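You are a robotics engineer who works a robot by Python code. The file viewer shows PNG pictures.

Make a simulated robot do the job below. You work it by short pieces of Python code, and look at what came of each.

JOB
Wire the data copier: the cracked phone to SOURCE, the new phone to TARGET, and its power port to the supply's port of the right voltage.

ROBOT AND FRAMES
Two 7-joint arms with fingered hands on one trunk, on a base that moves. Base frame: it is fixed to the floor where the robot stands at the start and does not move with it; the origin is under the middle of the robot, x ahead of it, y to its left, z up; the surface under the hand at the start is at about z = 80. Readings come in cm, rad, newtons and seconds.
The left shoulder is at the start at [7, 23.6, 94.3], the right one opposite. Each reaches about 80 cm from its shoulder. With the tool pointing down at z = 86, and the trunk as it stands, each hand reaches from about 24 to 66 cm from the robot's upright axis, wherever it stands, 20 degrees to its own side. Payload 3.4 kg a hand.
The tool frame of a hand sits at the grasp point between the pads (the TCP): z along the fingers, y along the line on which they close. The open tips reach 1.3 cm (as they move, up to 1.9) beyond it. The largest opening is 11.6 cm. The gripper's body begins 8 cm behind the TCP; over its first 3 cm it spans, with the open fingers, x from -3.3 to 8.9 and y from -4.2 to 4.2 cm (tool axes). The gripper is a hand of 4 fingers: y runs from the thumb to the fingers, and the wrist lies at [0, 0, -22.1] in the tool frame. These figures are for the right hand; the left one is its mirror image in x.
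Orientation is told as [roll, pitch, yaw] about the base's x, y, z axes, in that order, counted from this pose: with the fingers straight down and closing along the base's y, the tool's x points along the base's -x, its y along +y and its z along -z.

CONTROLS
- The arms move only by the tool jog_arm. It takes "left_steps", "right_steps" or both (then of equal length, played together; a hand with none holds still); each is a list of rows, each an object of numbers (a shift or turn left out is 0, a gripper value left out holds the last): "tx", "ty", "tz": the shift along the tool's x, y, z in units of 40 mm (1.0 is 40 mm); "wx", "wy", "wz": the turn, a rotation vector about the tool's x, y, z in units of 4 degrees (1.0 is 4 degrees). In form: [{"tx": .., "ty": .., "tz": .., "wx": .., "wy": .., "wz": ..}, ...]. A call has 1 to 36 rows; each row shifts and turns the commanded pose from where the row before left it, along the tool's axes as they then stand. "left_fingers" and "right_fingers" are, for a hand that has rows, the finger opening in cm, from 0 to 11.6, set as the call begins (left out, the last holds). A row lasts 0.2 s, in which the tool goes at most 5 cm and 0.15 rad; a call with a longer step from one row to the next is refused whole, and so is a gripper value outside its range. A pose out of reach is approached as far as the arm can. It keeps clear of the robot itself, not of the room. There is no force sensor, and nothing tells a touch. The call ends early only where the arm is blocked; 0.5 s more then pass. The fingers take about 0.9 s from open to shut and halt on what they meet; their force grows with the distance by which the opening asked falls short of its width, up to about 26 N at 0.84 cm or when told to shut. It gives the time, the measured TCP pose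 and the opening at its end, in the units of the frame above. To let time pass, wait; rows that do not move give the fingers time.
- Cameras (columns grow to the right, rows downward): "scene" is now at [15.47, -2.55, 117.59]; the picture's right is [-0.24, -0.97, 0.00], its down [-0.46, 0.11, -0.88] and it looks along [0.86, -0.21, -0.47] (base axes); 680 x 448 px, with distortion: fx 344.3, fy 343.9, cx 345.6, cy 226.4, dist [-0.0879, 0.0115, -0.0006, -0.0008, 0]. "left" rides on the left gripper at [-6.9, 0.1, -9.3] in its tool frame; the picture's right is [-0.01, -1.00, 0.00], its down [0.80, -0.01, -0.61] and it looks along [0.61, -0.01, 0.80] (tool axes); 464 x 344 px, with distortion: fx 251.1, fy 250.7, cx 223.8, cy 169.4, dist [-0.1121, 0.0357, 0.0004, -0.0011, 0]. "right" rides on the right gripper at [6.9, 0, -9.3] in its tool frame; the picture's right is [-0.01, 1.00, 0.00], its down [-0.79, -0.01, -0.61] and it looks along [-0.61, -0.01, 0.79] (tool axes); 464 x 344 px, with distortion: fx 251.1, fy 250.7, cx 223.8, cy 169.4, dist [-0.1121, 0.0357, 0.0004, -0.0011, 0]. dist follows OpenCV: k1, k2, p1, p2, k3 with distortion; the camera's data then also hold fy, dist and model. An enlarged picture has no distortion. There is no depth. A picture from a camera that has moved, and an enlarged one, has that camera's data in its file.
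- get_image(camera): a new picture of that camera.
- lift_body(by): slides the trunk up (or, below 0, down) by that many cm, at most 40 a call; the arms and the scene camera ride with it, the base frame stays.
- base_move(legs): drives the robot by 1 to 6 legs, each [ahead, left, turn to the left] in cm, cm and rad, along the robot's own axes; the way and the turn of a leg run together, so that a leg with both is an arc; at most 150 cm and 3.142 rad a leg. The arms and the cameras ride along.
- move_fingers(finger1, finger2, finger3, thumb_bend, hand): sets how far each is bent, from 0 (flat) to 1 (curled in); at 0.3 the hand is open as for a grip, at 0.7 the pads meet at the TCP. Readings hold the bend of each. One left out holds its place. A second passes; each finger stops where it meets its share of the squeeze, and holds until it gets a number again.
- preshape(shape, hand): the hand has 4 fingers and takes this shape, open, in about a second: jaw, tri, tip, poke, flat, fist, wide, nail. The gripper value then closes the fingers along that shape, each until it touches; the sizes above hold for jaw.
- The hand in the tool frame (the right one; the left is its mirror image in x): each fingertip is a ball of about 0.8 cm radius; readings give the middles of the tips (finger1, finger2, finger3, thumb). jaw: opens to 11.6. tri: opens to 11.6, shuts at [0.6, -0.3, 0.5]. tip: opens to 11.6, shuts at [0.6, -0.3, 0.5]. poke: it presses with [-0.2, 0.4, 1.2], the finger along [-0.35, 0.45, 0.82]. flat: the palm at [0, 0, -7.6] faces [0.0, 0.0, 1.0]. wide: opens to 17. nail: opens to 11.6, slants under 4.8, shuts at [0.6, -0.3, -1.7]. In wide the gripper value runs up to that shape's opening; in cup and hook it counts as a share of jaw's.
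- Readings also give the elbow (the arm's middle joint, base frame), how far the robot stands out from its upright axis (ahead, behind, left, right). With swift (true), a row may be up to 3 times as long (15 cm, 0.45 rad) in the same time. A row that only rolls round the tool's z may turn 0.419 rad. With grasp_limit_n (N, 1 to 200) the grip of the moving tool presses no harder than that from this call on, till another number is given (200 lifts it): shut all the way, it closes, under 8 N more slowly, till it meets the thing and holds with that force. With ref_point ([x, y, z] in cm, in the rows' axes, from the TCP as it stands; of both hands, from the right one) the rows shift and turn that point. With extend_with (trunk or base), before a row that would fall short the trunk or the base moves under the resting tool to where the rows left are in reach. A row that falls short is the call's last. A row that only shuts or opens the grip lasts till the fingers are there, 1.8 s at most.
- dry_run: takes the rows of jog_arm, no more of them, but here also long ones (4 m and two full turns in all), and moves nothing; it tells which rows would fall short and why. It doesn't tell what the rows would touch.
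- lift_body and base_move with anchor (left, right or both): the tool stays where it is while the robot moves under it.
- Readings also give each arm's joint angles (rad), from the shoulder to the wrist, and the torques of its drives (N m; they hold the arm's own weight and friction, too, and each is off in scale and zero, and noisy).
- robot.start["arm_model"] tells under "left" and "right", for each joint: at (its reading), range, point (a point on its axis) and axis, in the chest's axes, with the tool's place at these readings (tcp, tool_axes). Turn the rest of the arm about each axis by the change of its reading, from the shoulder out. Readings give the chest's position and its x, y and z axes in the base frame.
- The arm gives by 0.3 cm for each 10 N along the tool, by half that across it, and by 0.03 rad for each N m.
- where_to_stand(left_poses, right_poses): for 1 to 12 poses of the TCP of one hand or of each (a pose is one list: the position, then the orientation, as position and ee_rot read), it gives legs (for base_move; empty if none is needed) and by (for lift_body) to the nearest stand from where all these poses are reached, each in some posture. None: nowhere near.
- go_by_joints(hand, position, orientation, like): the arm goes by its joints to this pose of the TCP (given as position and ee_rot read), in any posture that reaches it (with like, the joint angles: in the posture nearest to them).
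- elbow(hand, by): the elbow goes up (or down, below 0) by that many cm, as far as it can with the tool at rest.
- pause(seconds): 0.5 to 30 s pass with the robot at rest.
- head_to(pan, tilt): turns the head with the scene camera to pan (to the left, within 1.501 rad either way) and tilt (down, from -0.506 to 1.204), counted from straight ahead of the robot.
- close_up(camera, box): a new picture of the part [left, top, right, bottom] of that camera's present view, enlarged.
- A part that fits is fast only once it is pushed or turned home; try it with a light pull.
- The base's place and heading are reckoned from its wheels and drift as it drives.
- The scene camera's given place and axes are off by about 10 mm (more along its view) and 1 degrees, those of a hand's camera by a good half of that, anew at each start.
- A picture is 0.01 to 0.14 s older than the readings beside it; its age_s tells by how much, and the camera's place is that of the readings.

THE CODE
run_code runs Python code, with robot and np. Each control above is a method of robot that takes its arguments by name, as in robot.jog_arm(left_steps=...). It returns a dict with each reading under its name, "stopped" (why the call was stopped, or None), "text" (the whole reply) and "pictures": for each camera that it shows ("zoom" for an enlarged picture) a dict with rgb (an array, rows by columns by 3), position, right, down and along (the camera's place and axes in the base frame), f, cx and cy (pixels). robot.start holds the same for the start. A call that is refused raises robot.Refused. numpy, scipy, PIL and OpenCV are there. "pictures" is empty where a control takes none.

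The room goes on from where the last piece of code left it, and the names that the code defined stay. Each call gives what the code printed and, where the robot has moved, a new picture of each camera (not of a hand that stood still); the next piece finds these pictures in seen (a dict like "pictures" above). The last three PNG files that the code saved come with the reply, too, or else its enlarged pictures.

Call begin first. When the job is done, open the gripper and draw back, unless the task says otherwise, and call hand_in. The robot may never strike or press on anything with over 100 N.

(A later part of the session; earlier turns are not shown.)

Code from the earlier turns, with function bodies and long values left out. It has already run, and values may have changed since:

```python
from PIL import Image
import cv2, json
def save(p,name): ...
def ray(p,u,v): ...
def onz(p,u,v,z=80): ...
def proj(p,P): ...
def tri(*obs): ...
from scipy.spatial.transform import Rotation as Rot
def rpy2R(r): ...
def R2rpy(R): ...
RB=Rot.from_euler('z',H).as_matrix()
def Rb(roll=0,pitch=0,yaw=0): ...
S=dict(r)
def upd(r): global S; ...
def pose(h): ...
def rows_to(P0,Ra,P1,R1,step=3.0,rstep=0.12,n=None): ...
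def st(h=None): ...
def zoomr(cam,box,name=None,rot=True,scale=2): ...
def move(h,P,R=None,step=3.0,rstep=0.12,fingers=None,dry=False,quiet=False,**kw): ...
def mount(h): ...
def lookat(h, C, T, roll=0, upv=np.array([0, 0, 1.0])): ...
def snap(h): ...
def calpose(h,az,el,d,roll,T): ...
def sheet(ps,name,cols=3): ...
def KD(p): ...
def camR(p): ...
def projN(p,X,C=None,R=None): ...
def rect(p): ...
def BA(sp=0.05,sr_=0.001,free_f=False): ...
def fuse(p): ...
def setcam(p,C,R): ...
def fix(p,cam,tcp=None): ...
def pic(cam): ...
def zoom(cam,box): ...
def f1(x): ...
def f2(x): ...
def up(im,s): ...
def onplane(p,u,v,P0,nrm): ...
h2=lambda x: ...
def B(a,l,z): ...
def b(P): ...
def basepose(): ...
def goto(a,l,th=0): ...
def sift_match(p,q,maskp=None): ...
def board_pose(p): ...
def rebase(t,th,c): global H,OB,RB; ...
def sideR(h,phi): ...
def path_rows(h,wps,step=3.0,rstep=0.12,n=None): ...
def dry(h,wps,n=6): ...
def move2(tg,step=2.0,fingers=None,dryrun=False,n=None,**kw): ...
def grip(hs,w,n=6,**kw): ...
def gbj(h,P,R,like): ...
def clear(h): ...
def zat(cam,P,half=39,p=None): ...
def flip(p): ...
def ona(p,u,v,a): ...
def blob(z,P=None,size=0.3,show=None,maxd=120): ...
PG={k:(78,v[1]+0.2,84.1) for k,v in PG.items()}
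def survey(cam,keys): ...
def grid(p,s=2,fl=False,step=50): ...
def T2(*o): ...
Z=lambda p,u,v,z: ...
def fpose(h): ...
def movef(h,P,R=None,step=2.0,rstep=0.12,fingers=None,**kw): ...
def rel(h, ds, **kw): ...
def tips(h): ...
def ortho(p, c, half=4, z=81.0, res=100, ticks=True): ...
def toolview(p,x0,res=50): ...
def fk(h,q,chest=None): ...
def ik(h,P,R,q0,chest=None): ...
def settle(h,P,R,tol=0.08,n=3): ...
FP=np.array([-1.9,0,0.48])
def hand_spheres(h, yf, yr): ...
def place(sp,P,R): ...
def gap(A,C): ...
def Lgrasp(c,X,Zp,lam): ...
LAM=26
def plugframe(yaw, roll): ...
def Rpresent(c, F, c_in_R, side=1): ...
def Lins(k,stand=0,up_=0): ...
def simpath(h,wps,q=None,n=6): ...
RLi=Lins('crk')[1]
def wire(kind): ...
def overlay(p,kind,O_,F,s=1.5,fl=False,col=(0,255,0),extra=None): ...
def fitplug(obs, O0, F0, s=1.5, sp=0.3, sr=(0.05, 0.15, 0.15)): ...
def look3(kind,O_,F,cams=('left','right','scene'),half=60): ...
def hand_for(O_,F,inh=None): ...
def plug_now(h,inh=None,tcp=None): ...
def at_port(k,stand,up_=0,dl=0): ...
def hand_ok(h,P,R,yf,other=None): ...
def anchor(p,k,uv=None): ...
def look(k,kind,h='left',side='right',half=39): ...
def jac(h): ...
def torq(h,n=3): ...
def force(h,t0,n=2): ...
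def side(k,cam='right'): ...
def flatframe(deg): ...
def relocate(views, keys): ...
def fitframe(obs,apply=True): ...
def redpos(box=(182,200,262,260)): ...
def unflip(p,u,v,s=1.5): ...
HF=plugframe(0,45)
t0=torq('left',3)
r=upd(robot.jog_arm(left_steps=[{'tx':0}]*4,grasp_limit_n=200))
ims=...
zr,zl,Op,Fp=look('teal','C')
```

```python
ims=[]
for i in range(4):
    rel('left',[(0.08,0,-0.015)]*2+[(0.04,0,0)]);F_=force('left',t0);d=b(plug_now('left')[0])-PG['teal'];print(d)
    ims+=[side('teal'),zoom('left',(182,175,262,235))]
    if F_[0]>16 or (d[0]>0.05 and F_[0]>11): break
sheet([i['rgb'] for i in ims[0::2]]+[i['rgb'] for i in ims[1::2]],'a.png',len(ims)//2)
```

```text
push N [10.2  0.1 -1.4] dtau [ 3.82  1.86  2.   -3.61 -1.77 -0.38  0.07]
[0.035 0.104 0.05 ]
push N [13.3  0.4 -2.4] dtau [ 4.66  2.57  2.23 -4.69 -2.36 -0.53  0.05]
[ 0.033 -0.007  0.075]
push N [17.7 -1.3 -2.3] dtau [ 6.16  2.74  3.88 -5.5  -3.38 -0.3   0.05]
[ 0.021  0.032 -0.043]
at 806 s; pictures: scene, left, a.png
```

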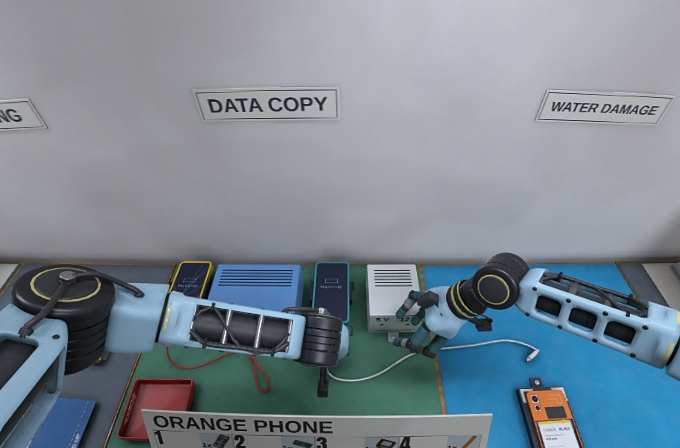

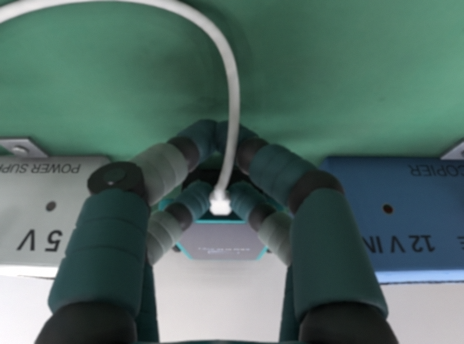

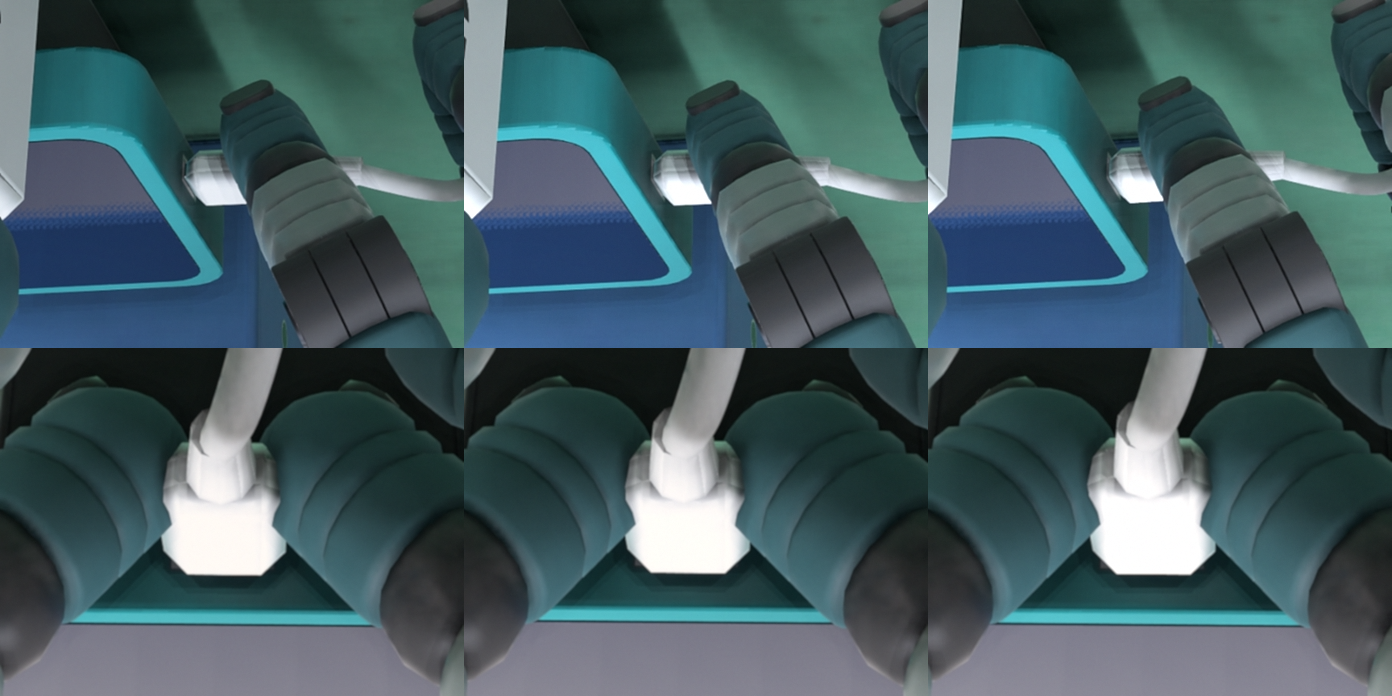

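```python
ims=[]
for d in [0.5,0.2,0.15,0.15,0.15]:
    rel('left',[(-d/3,0,0)]*3);F_=force('left',t0);print(b(plug_now('left')[0])-PG['teal'])
    if F_[0]<-3.0: break
ims.append(side('teal'))
rel('left',[(0.06,0,0)]*4);force('left',t0)
grip('left',2.4,n=5)
rel('left',[(0,0,0.5)]*4+[(0.1,0,1.2)]*6);upd(robot.pause(seconds=0.5));print(clear('left'))
ims.append(side('teal'))
move('left',B(74,100,108),RLi,step=2)
sheet([up(i['rgb'][100:260,130:370],3) for i in ims],'a.png',2)
move('right',B(72,56,100),pose('right')[1],step=2)
move('right',B(72,40,98),Rb(0,0,0),step=2,fingers=5)
```

```text
push N [ 7.4 -0.4  0. ] dtau [ 3.34  0.97  1.83 -2.44 -1.35 -0.16  0.05]
[0.063 0.029 0.057]
push N [ 1.5  1.4 -1. ] dtau [ 0.38  1.02 -0.31 -1.01 -0.13 -0.34  0.06]
[0.122 0.038 0.02 ]
push N [-1.4  2.9 -0.1] dtau [-0.2   1.4  -1.24 -0.44  0.5  -0.51  0.08]
[ 0.065  0.126 -0.036]
push N [-6.7  2.7  0.5] dtau [-2.    0.17 -2.46  1.38  1.48 -0.27  0.09]
[-0.05   0.154 -0.042]
push N [-1.3  2.   1.6] dtau [ 0.34  0.95 -0.4  -0.01  0.24 -0.33  0.11]
left width 2.45 [[-1.92, 1.97, 0.4], [1.93, 1.94, 0.4], [1.92, -2.12, 0.5], [-1.88, -2.02, 0.38]] [0.62, 0.62, 0.61, 0.61]
13.3
at 828 s; pictures: scene, right, left, a.png
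```

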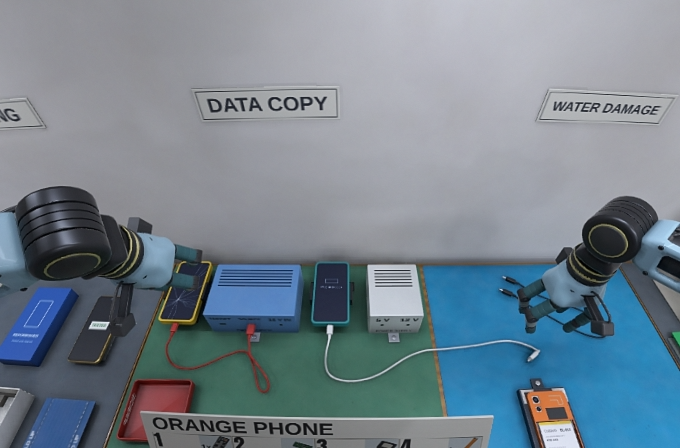

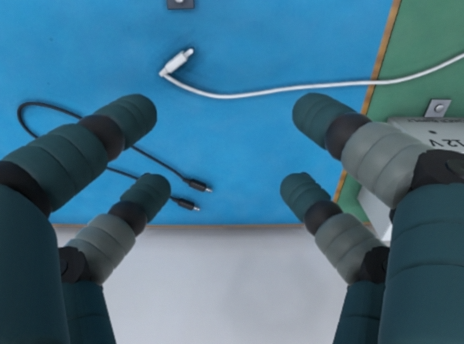

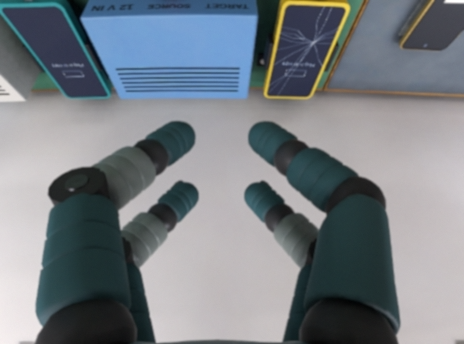

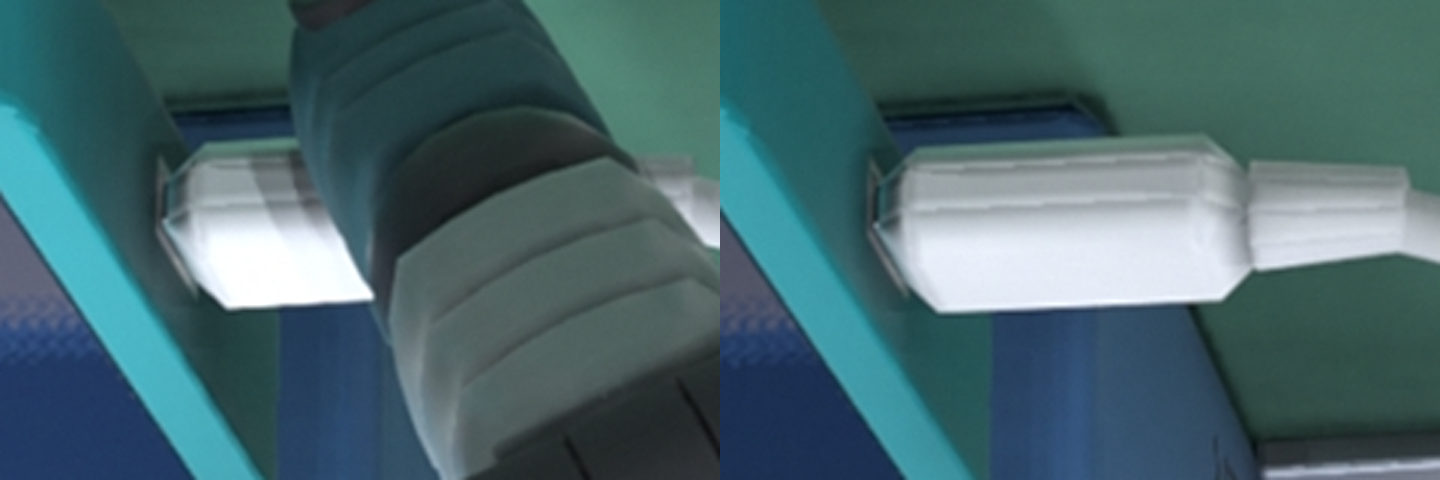

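```python
p=pic('right');print(b(onz(p,192,50,81.2)),b(onz(p,165,72,81.2)))
move('right',B(70.5,38.5,86.5),Rb(0,0,-48),step=1.5,fingers=3);upd(robot.pause(seconds=0.5))
z=zat('right',B(73.3,36,81),half=70)
Image.fromarray(ortho(z,(73.3,36),3.5,81.7,res=100)).save('a.png')
```

```text
[71.228 37.061 81.2  ] [73.194 34.269 81.2  ]
at 831 s; pictures: scene, right, a.png
```

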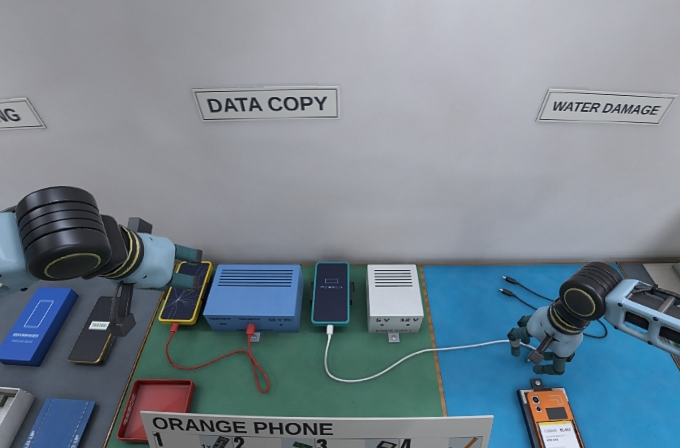

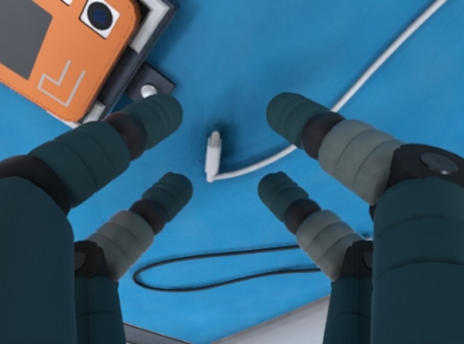

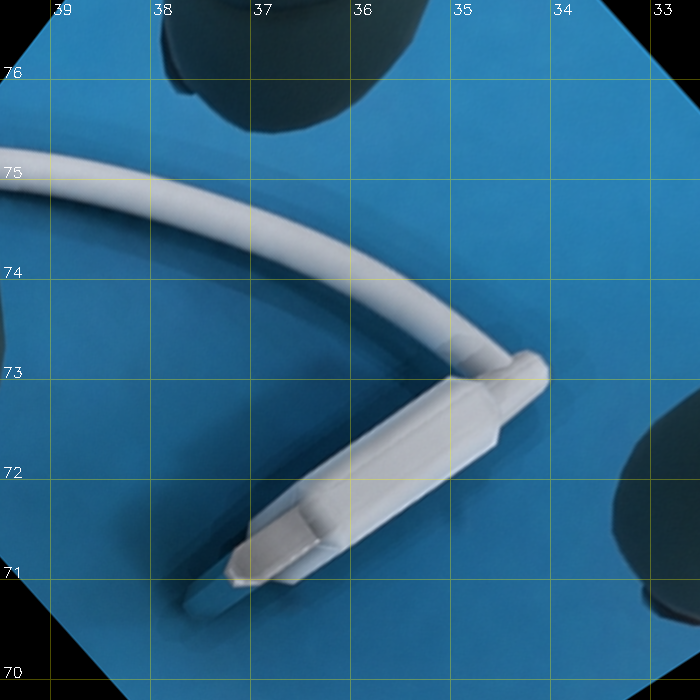

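```python
R=Rb(0,0,-54.3);P=B(71.87,35.97,81.2)-R@FP
print(hand_ok('right',P,R,1.8))
movef('right',P+[0,0,2.5],R,step=1,fingers=2.0);settle('right',P+[0,0,2.5],R,n=1)
z=zat('right',B(72.1,35.8,81),half=45)
o1=ortho(z,(72.1,35.8),2.5,81.7,res=100)
movef('right',P+[0,0,1.0],R,step=0.5);settle('right',P+[0,0,1.0],R,n=1)
z=zat('right',B(72.1,35.8,81),half=60)
sheet([o1,up(flip(z),1.4)],'a.png',2)
```

```text
{'table': 0.2, 'fix': -0.1}
right err [ 0.118 -0.089 -0.096] [ 0.007 -0.041  0.246]
right err [0.067 0.032 0.025] [ 0.07  -0.104 -0.087]
at 836 s; pictures: scene, right, a.png
```

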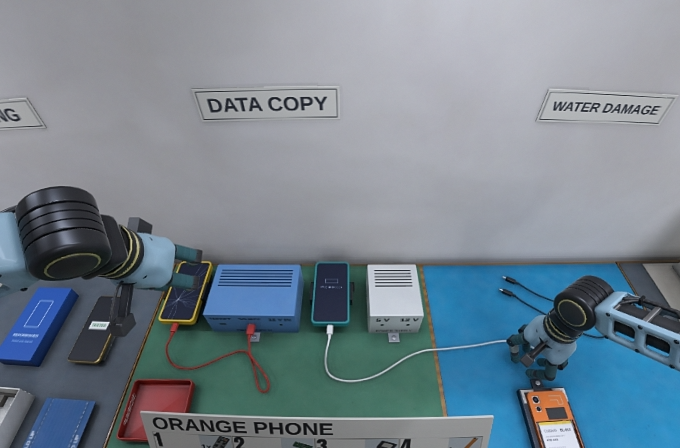

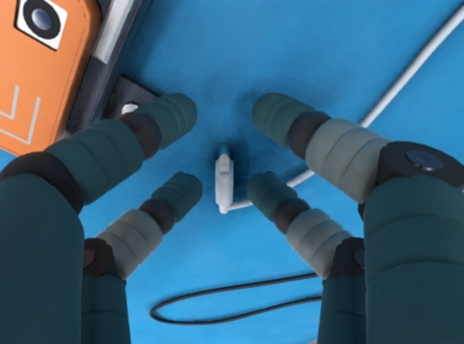

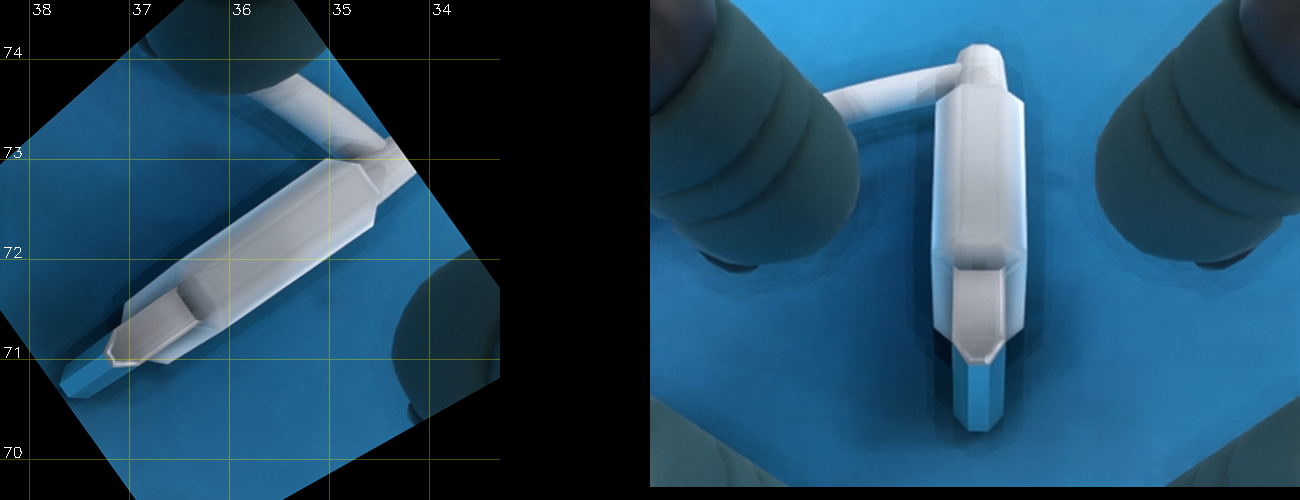

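```python
movef('right',P,R,step=0.25);settle('right',P,R,n=1)
grip('right',0,n=8,grasp_limit_n=15)
rel('right',[(0,0,0.5)]*8)
ims=[cv2.resize(flip(zoom('right',[160,135,290,232])),(680,449))]
HC=B(76,72,99);PRh,RRh=Rpresent(HC,HF,np.array([-2.95,-0.1,0.85]))
wR=[(B(71,48,92),Rb(0,0,-90)),(B(72,60,97),Rb(0,0,-130)),(B(75,68,100),Rb(-15,0,-170)),(PRh,RRh)]
if dry('right',wR):
    for P_,R_ in wR:
        move('right',P_,R_,step=1.2,rstep=0.07);ims.append(zoom('scene',[250,215,600,446])['rgb'])
sheet([cv2.resize(i,None,fx=.8,fy=.8) for i in ims],'a.png',3)
```

```text
right err [ 0.132  0.011 -0.046] [-0.412  0.378  0.25 ]
right width 0.01 [[1.9, 0.62, 0.39], [-1.91, 0.75, 0.52], [-1.94, -0.95, 0.5], [1.73, -0.4, 0.43]] [0.71, 0.7, 0.68, 0.71]
right every row is in reach
at 855 s; pictures: scene, right, a.png
```

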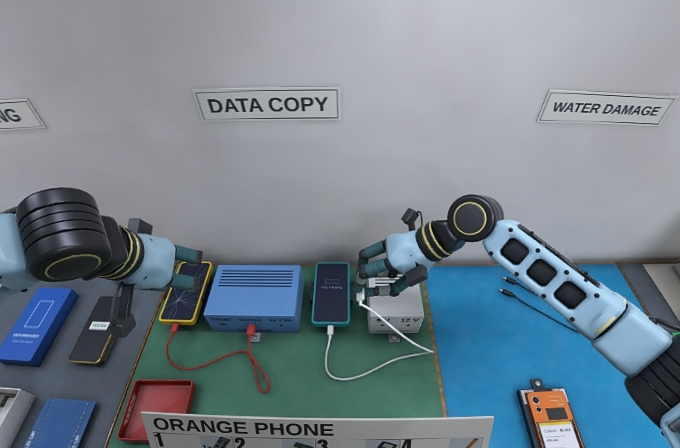

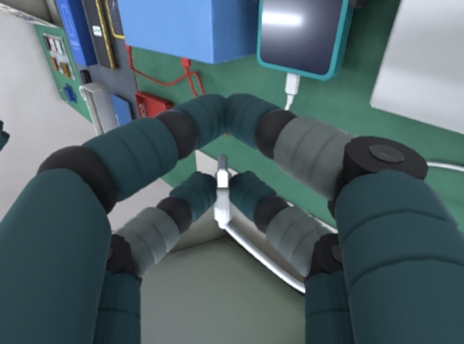

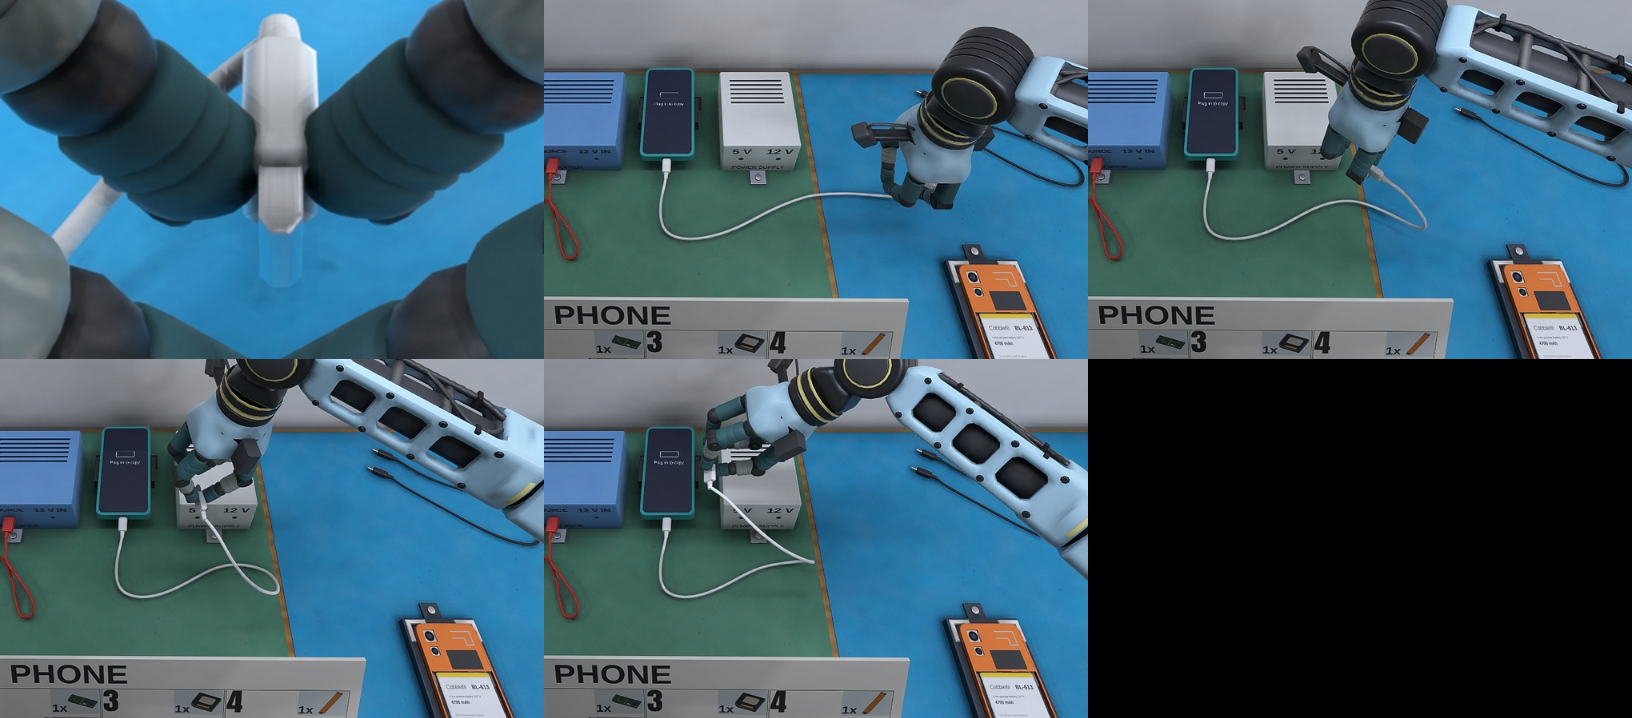

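```python
settle('right',PRh,RRh,n=1)
PLh,RLh=Lgrasp(HC,HF[:,0],HF[:,2],LAM)
wL=[(B(75,95,106),Lgrasp(HC,*plugframe(0,20)[:,[0,2]].T,LAM)[1]),(PLh-8*RLh[:,2]+RB@[1,3,0],RLh),(PLh-5*RLh[:,2],RLh)]
if dry('left',wL+[(PLh,RLh)]):
    for P_,R_ in wL: move('left',P_,R_,step=1.5,rstep=0.08,fingers=2.8)
    settle('left',*wL[-1],n=1)
PR,RR=fpose('right')
Fp=np.array([RR[:,0],RR[:,2],np.cross(RR[:,0],RR[:,2])]).T
Op=PR+RR@np.array([-1.35,-0.08,0.65]);Fp=Fp@Rot.from_euler('z',-10,degrees=True).as_matrix()
zl=zat('left',Op-Fp[:,0]*1.2,half=39);zr=zat('right',Op-Fp[:,0]*0.6,half=55)
sheet([overlay(zl,'A',Op,Fp,s=2),overlay(zr,'A',Op,Fp,s=2)],'a.png',2)
sheet([up(zl['rgb'],2),up(zr['rgb'],2)],'b.png',2)
```

```text
right err [ 0.127 -0.035 -0.065] [ 0.089 -0.138  0.021]
left every row is in reach
left err [-0.054 -0.117  0.04 ] [-0.056 -0.307 -0.225]
at 864 s; pictures: scene, left, a.png, b.png
```

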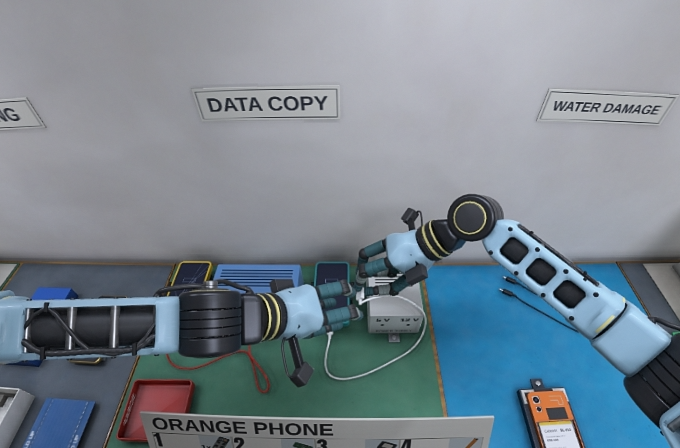

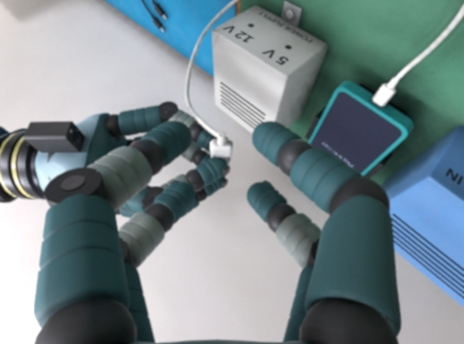

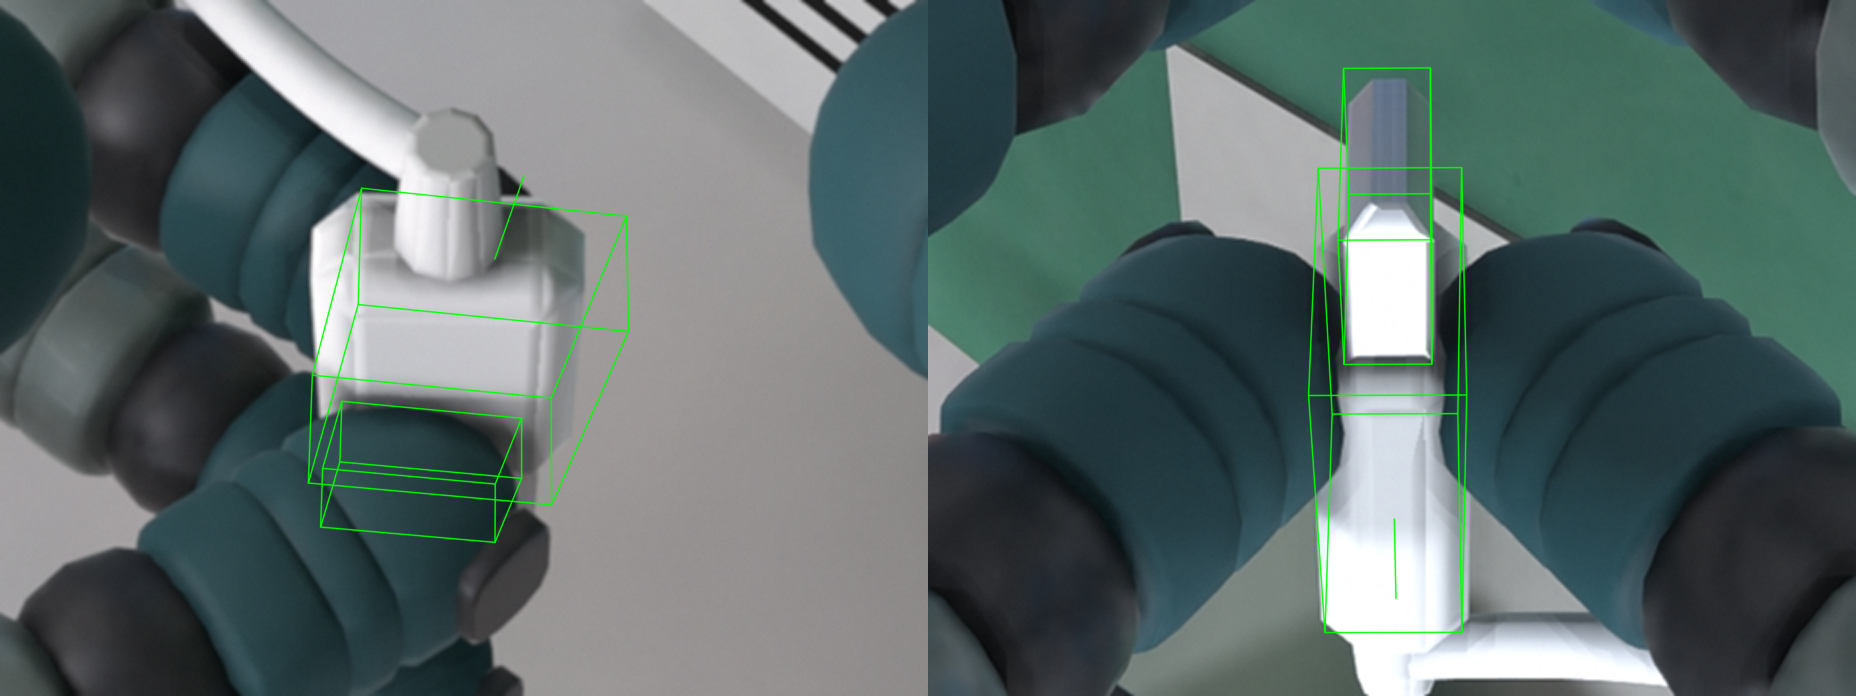

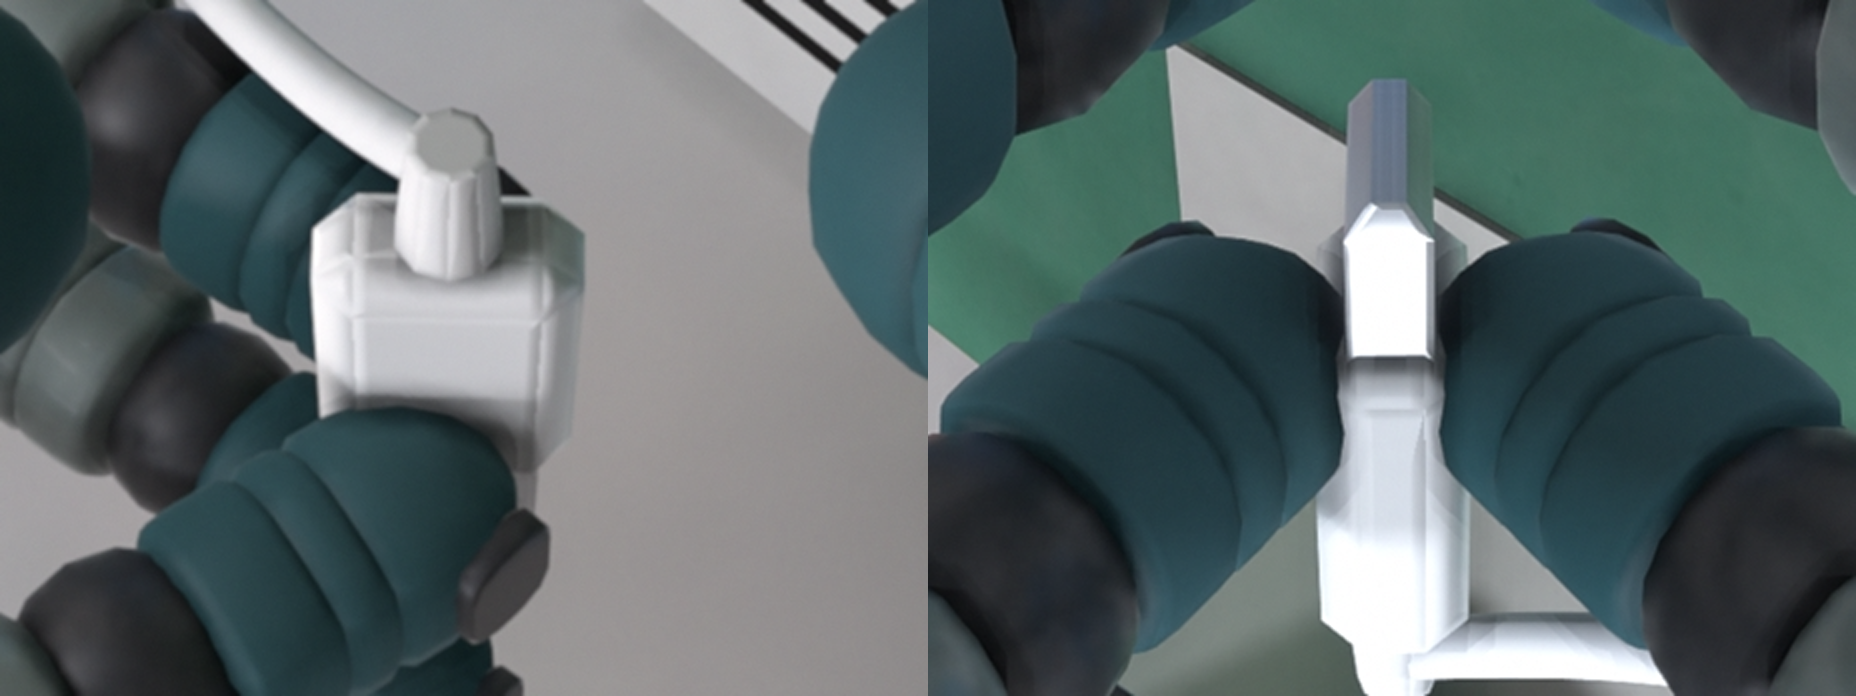

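```python
Op,Fp=fitplug([(zl,(-3.2,0,0),452,142),(zl,(-2.25,0,0),448,240),(zl,(-2.0,-.55,.4),355,316),(zl,(-2.0,.55,.4),540,321),(zr,(0,-.6,0),461,357),(zr,(.95,-.6,0),460,205),(zr,(.95,.6,0),461,80),(zr,(-2.2,-.62,0),466,648)],Op,Fp,s=2,sr=(.02,.1,.2))
PLg,RLg=Lgrasp(Op-1.6*Fp[:,0],Fp[:,0],Fp[:,2],LAM)
print([round(gap(place(hand_spheres('left',a_,b_),PLg,RLg),place(hand_spheres('right',0.85,0.6),PR,RR))[0],2) for a_,b_ in [(2.2,2.2),(1.3,.6)]])
movef('left',PLg-3*RLg[:,2],RLg,step=0.8,fingers=2.6);settle('left',PLg-3*RLg[:,2],RLg,n=1)
movef('left',PLg-1*RLg[:,2],RLg,step=0.4);settle('left',PLg-1*RLg[:,2],RLg,n=1)
movef('left',PLg,RLg,step=0.25);settle('left',PLg,RLg,n=2)
zz=look3('A',Op,Fp,cams=('left','right'))
print([(Fp.T@(zz['left']['tcp'][0]+zz['left']['tcp'][1]@np.array(t)-Op)) for t in S['left_fingertips']])
```

```text
fit shift [-0.191  0.103 -0.009] turn [ 0.129 -0.139 10.197] res cm [-0.02  0.01  0.01 -0.01 -0.    0.01  0.02 -0.01  0.    0.   -0.01  0.03
 -0.   -0.02  0.01 -0.01]
[np.float64(0.51), np.float64(0.12)]
left err [-0.06  -0.041  0.077] [ 0.235 -0.039  0.264]
left err [ 0.011 -0.195 -0.018] [-0.315 -0.339 -0.003]
left err [-0.008 -0.008 -0.118] [ 0.153 -0.303  0.077]
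[array([-5.028, -1.935, -1.781]), array([-1.625, -2.039, -0.068]), array([-1.614,  2.171, -0.124]), array([-5.003,  2.135, -1.73 ])]
at 872 s; pictures: scene, left, a.png
```

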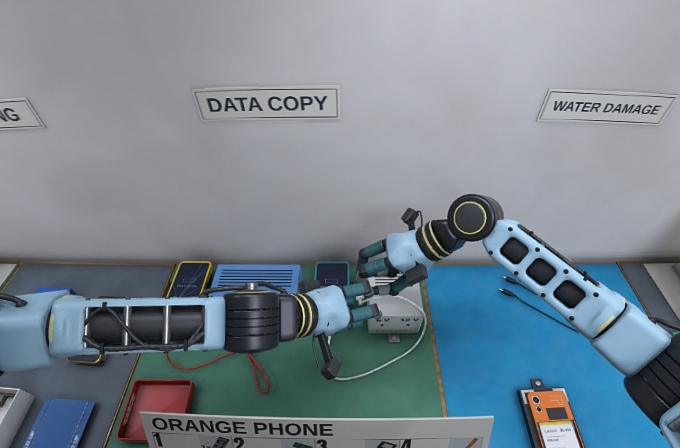

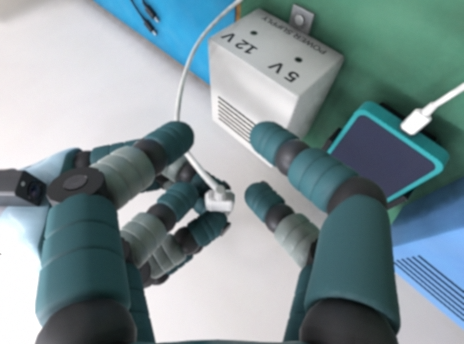

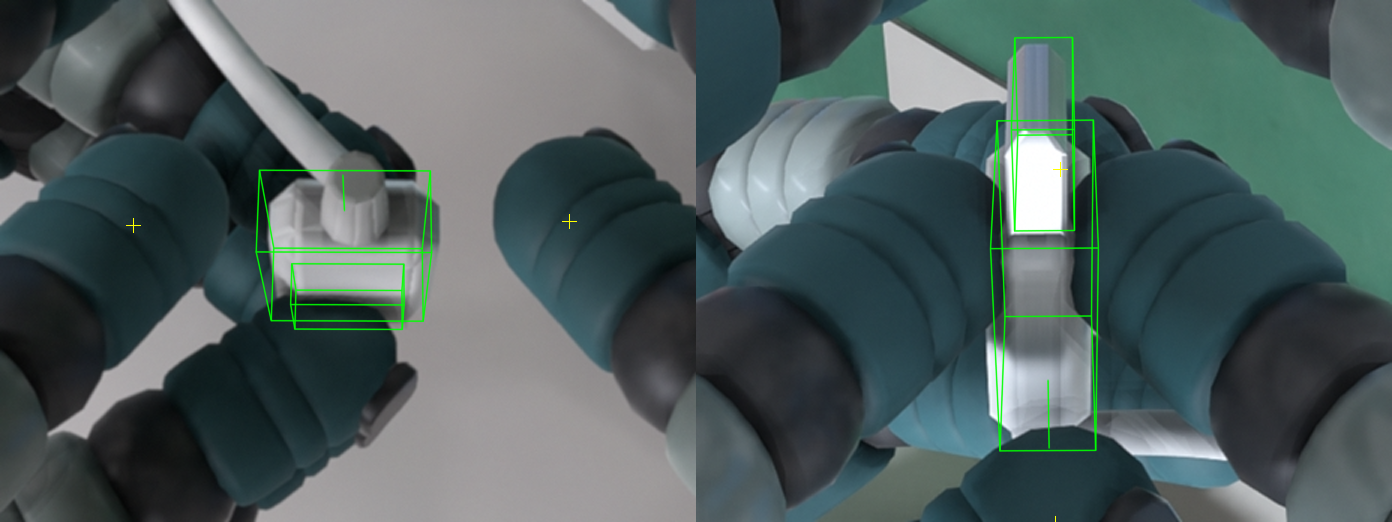

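```python
rel('left',[RB.T@(0.04*Fp[:,2])]*2);upd(robot.pause(seconds=0.5))
grip('left',0,n=8,grasp_limit_n=200)
a1=overlay(zat('left',Op-Fp[:,0]*0.8,half=60),'A',Op,Fp)
grip('right',2.0,n=6)
a2=overlay(zat('left',Op-Fp[:,0]*0.8,half=60),'A',Op,Fp)
PR,RR=fpose('right')
movef('right',PR-1.0*RR[:,2]+1.2*RR[:,0],RR,step=0.4)
movef('right',PR-3.5*RR[:,2]+3.0*RR[:,0],RR,step=0.8)
upd(robot.pause(seconds=0.5))
zl=zat('left',Op-Fp[:,0]*0.8,half=50);zr=zat('right',Op-Fp[:,0]*0.8,half=45)
sheet([a1,a2,overlay(zl,'A',Op,Fp),overlay(zr,'A',Op,Fp)],'a.png',2)
print(S['left_fingertips'])
```

```text
left width 0.24 [[-1.92, 0.79, 0.4], [1.86, 1.36, 0.41], [1.9, -1.26, 0.3], [-1.89, -0.29, 0.3]] [0.71, 0.67, 0.67, 0.71]
right width 2.03 [[1.87, 1.73, 0.34], [-1.84, 1.71, 0.46], [-1.87, -1.83, 0.51], [1.96, -1.8, 0.45]] [0.63, 0.63, 0.63, 0.63]
[[-1.92, 0.79, 0.4], [1.86, 1.36, 0.41], [1.9, -1.26, 0.3], [-1.89, -0.29, 0.3]]
at 881 s; pictures: scene, right, left, a.png
```

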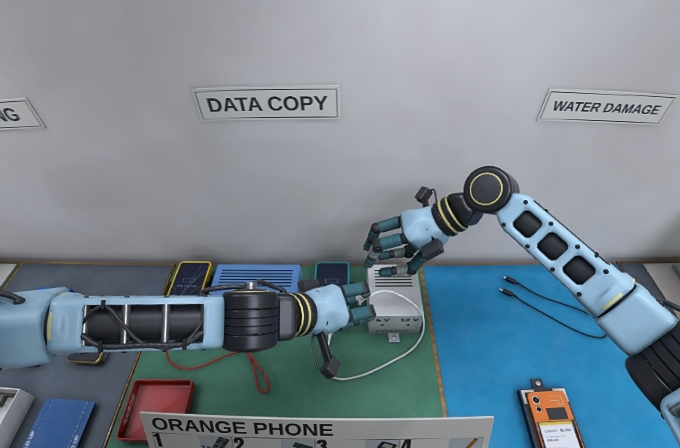

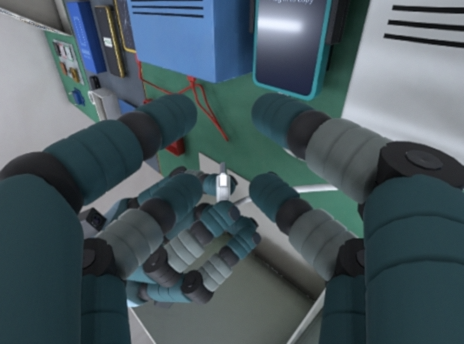

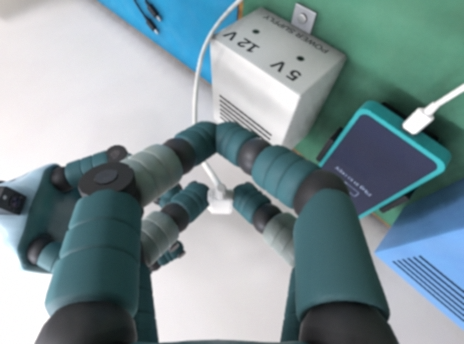

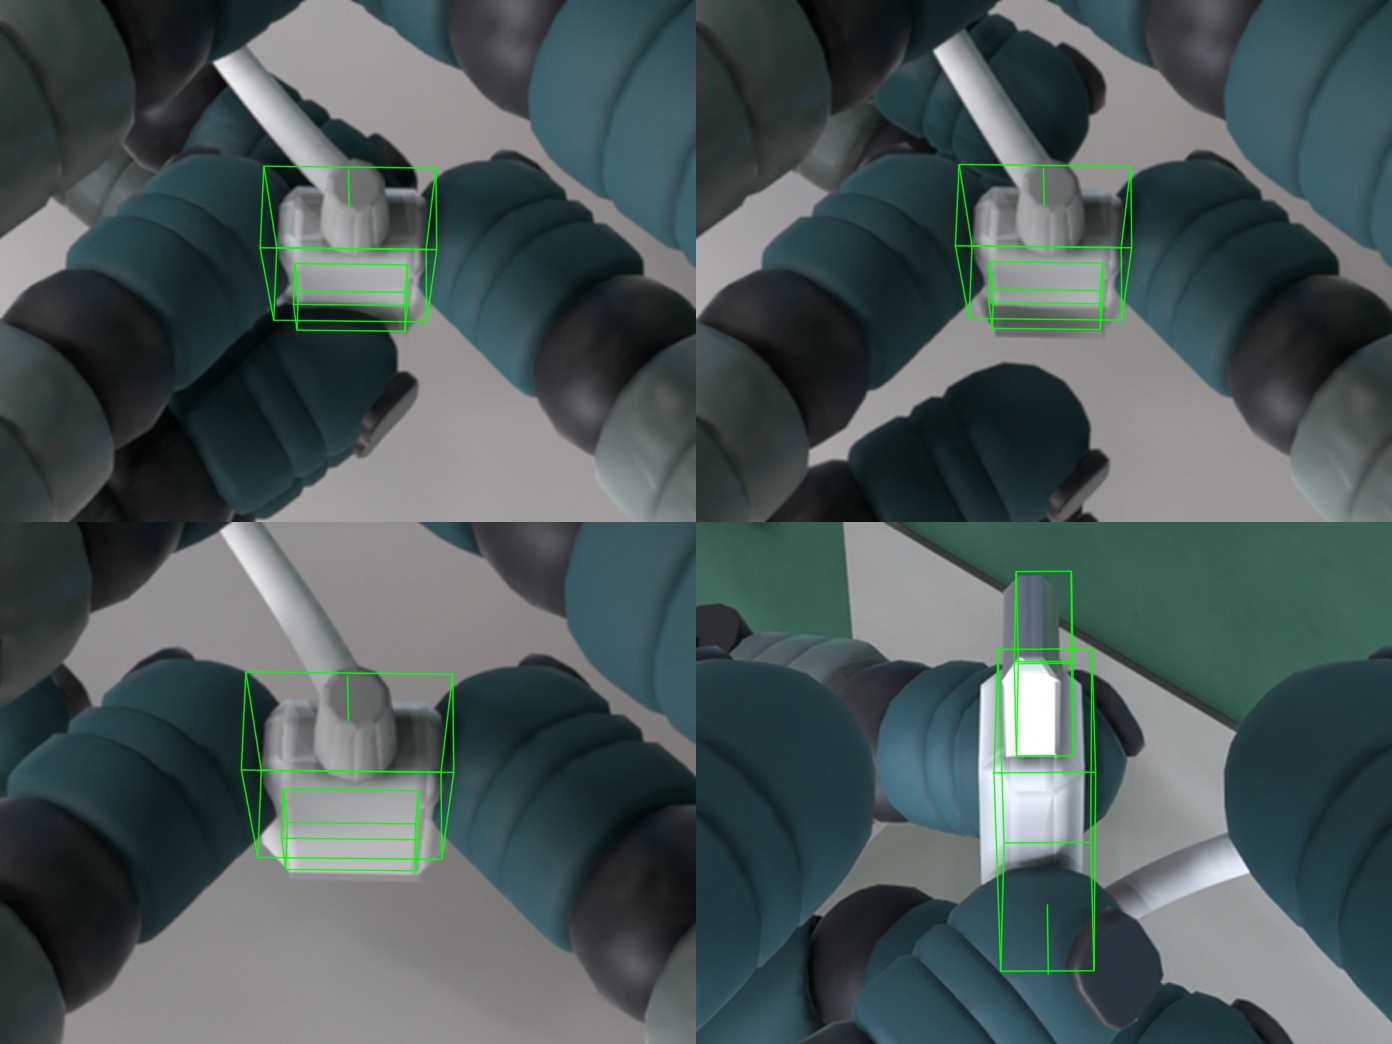

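```python
PL,RL=fpose('left');INH=(RL.T@(Op+0.11*Fp[:,2]+0.03*Fp[:,1]-PL),RL.T@Fp);print(INH)
PG['tgt']=(77.92,100.43,84.03)
move('right',B(78,56,108),Rb(-20,0,-150),fingers=4,step=2)
wL=[hand_for(B(73.5,76,99),plugframe(0,25)),hand_for(B(73,90,98),plugframe(0,5)),hand_for(B(74,102,96),plugframe(0,0)),at_port('tgt',2.2,4),at_port('tgt',2.2,0)]
simpath('left',wL);print(hand_ok('left',*wL[-1],1.3))
ims=[]
if dry('left',wL):
    for P_,R_ in wL:
        move('left',P_,R_,step=1.2,rstep=0.08);print(clear('left'));ims.append(zoom('scene',[120,225,460,448])['rgb'])
sheet([cv2.resize(i,None,fx=.8,fy=.8) for i in ims],'c.png',3)
Tg=B(76.5,100.4,84);Lsp=place(hand_spheres('left',1.3,.6),*pose('left'))
PRv,RRv=lookat('right',B(72.5,74,95),Tg);print(b(PRv),hand_ok('right',PRv,RRv,2.8,Lsp))
wR=[(B(74,52,106),Rb(0,0,-60)),(B(73,62,104),Rb(0,0,30)),(PRv+RB@[0,-5,6],RRv),(PRv,RRv)]
simpath('right',wR)
```

```text
(array([ 3.228, -0.054,  1.046]), array([[ 0.898,  0.   ,  0.441],
       [-0.002, -1.   ,  0.005],
       [ 0.441, -0.005, -0.898]]))
left [70.1 75.7 98.6] q [ 1.32  0.74 -1.81  2.24  0.62 -1.    0.31] err 0.0 board 10.2 elbow [ 57. 114. 124.]
left [69.6 89.9 97.5] q [ 1.46  1.04 -1.95  2.37  0.7  -1.16  0.  ] err 0.0 board 9.9 elbow [ 52. 120. 127.]
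left [ 70.6 101.9  95.5] q [ 1.48  1.39 -2.03  2.3   0.72 -0.97 -0.36] err 0.0 board 9.9 elbow [ 43. 124. 128.]
left [ 72.4 100.4  87.5] q [ 1.31  1.15 -2.06  2.06  0.52 -0.85 -0.15] err 0.0 board 8.3 elbow [ 49. 121. 125.]
left [ 72.4 100.4  83.5] q [ 1.22  1.07 -2.07  1.95  0.43 -0.79 -0.07] err 0.0 board 7.9 elbow [ 50. 120. 123.]
{'table': 1.3, 'copier': 2.9, 'crk': 4.8, 'tray': 1.9, 'board': 4.3}
left every row is in reach
10.1
9.9
10.4
8.0
8.1
[73.832 82.843 90.965] {'copier': 2.8, 'teal': 3.9}
right [ 74.  52. 106.] q [ 1.1   0.92 -1.07  1.93  1.35 -1.77  0.39] err 0.0 board 20.3 elbow [ 54.  30. 123.]
right [ 73.  62. 104.] q [ 1.19  0.67 -1.25  1.88  1.31 -1.73 -0.94] err 0.0 board 18.7 elbow [ 58.  36. 122.]
right [73.8 77.8 97. ] q [ 1.    0.5  -1.33  1.73  1.22 -1.08 -1.87] err 0.0 board 15.1 elbow [ 58.  40. 117.]
right [73.8 82.8 91. ] q [ 0.93  0.3  -1.4   1.5   1.13 -0.98 -1.89] err 0.0 board 11.2 elbow [ 58.  45. 114.]
at 895 s; pictures: scene, right, left, c.png
```

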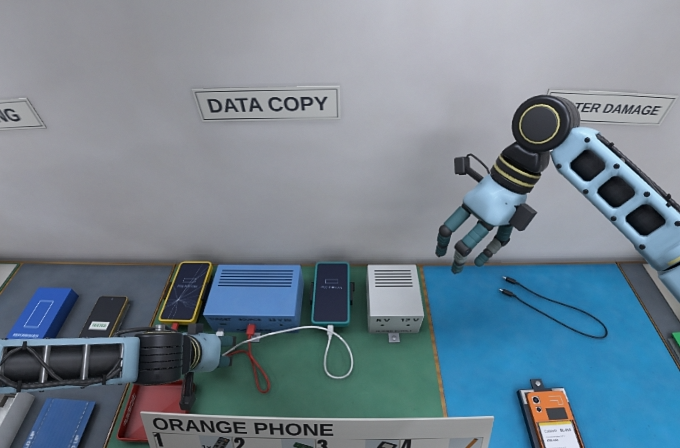

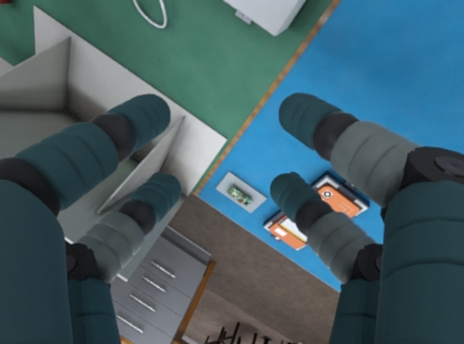

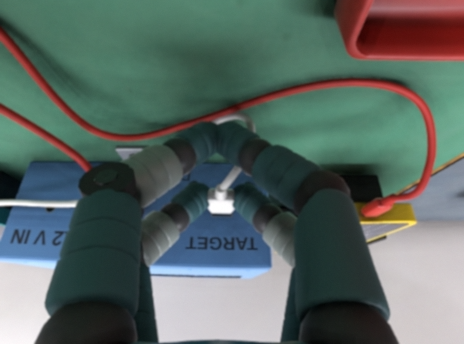

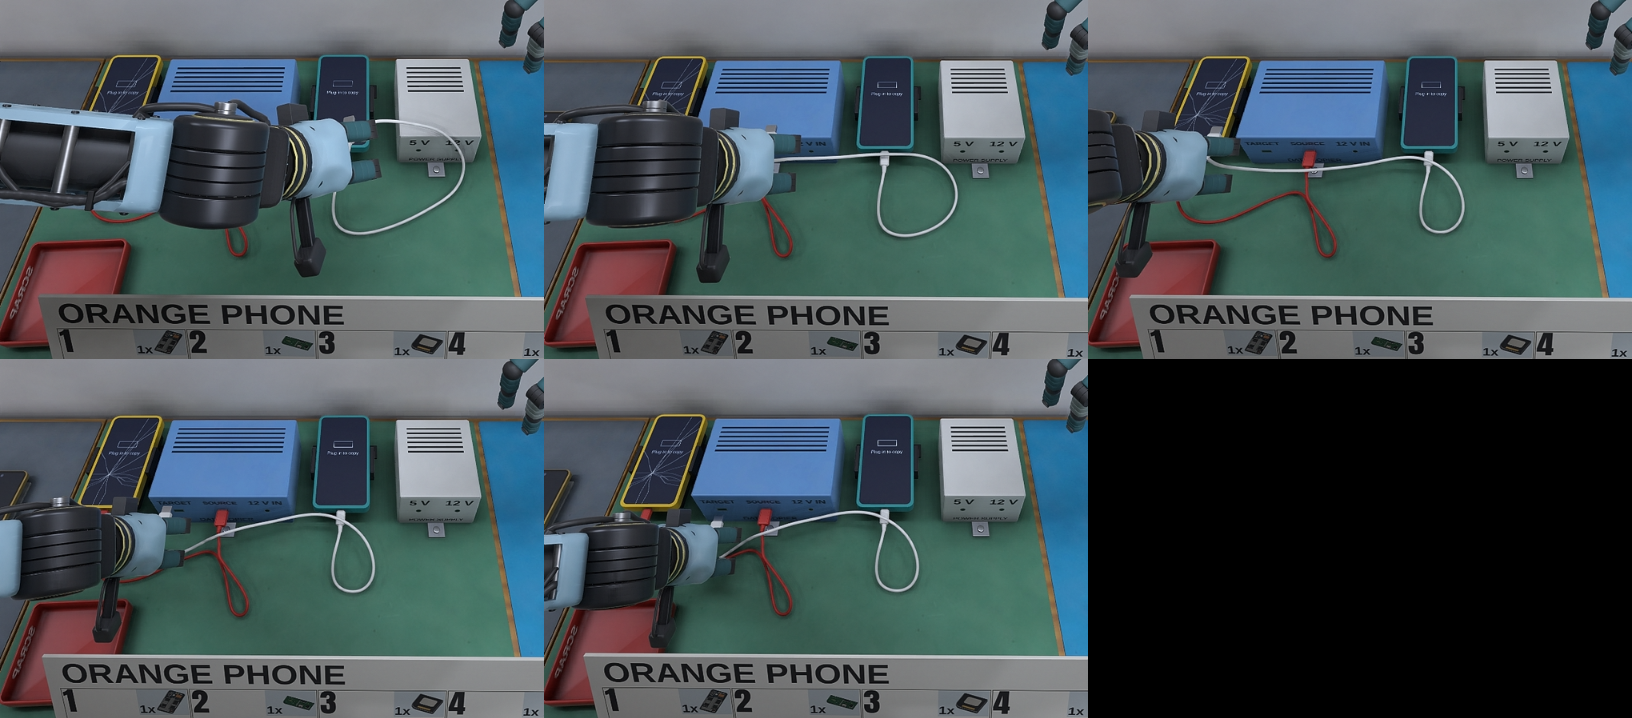

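```python
if dry('right',wR):
    for P_,R_ in wR: move('right',P_,R_,step=2)
print(clear('right'))
zr,zl,Op,Fp=look('tgt','A')
```

```text
right every row is in reach
11.0
model: front-port [-1.983  0.081  0.186] rpy [-0.364 -0.287 -0.426]
at 907 s; pictures: scene, right, a.png, b.png
```

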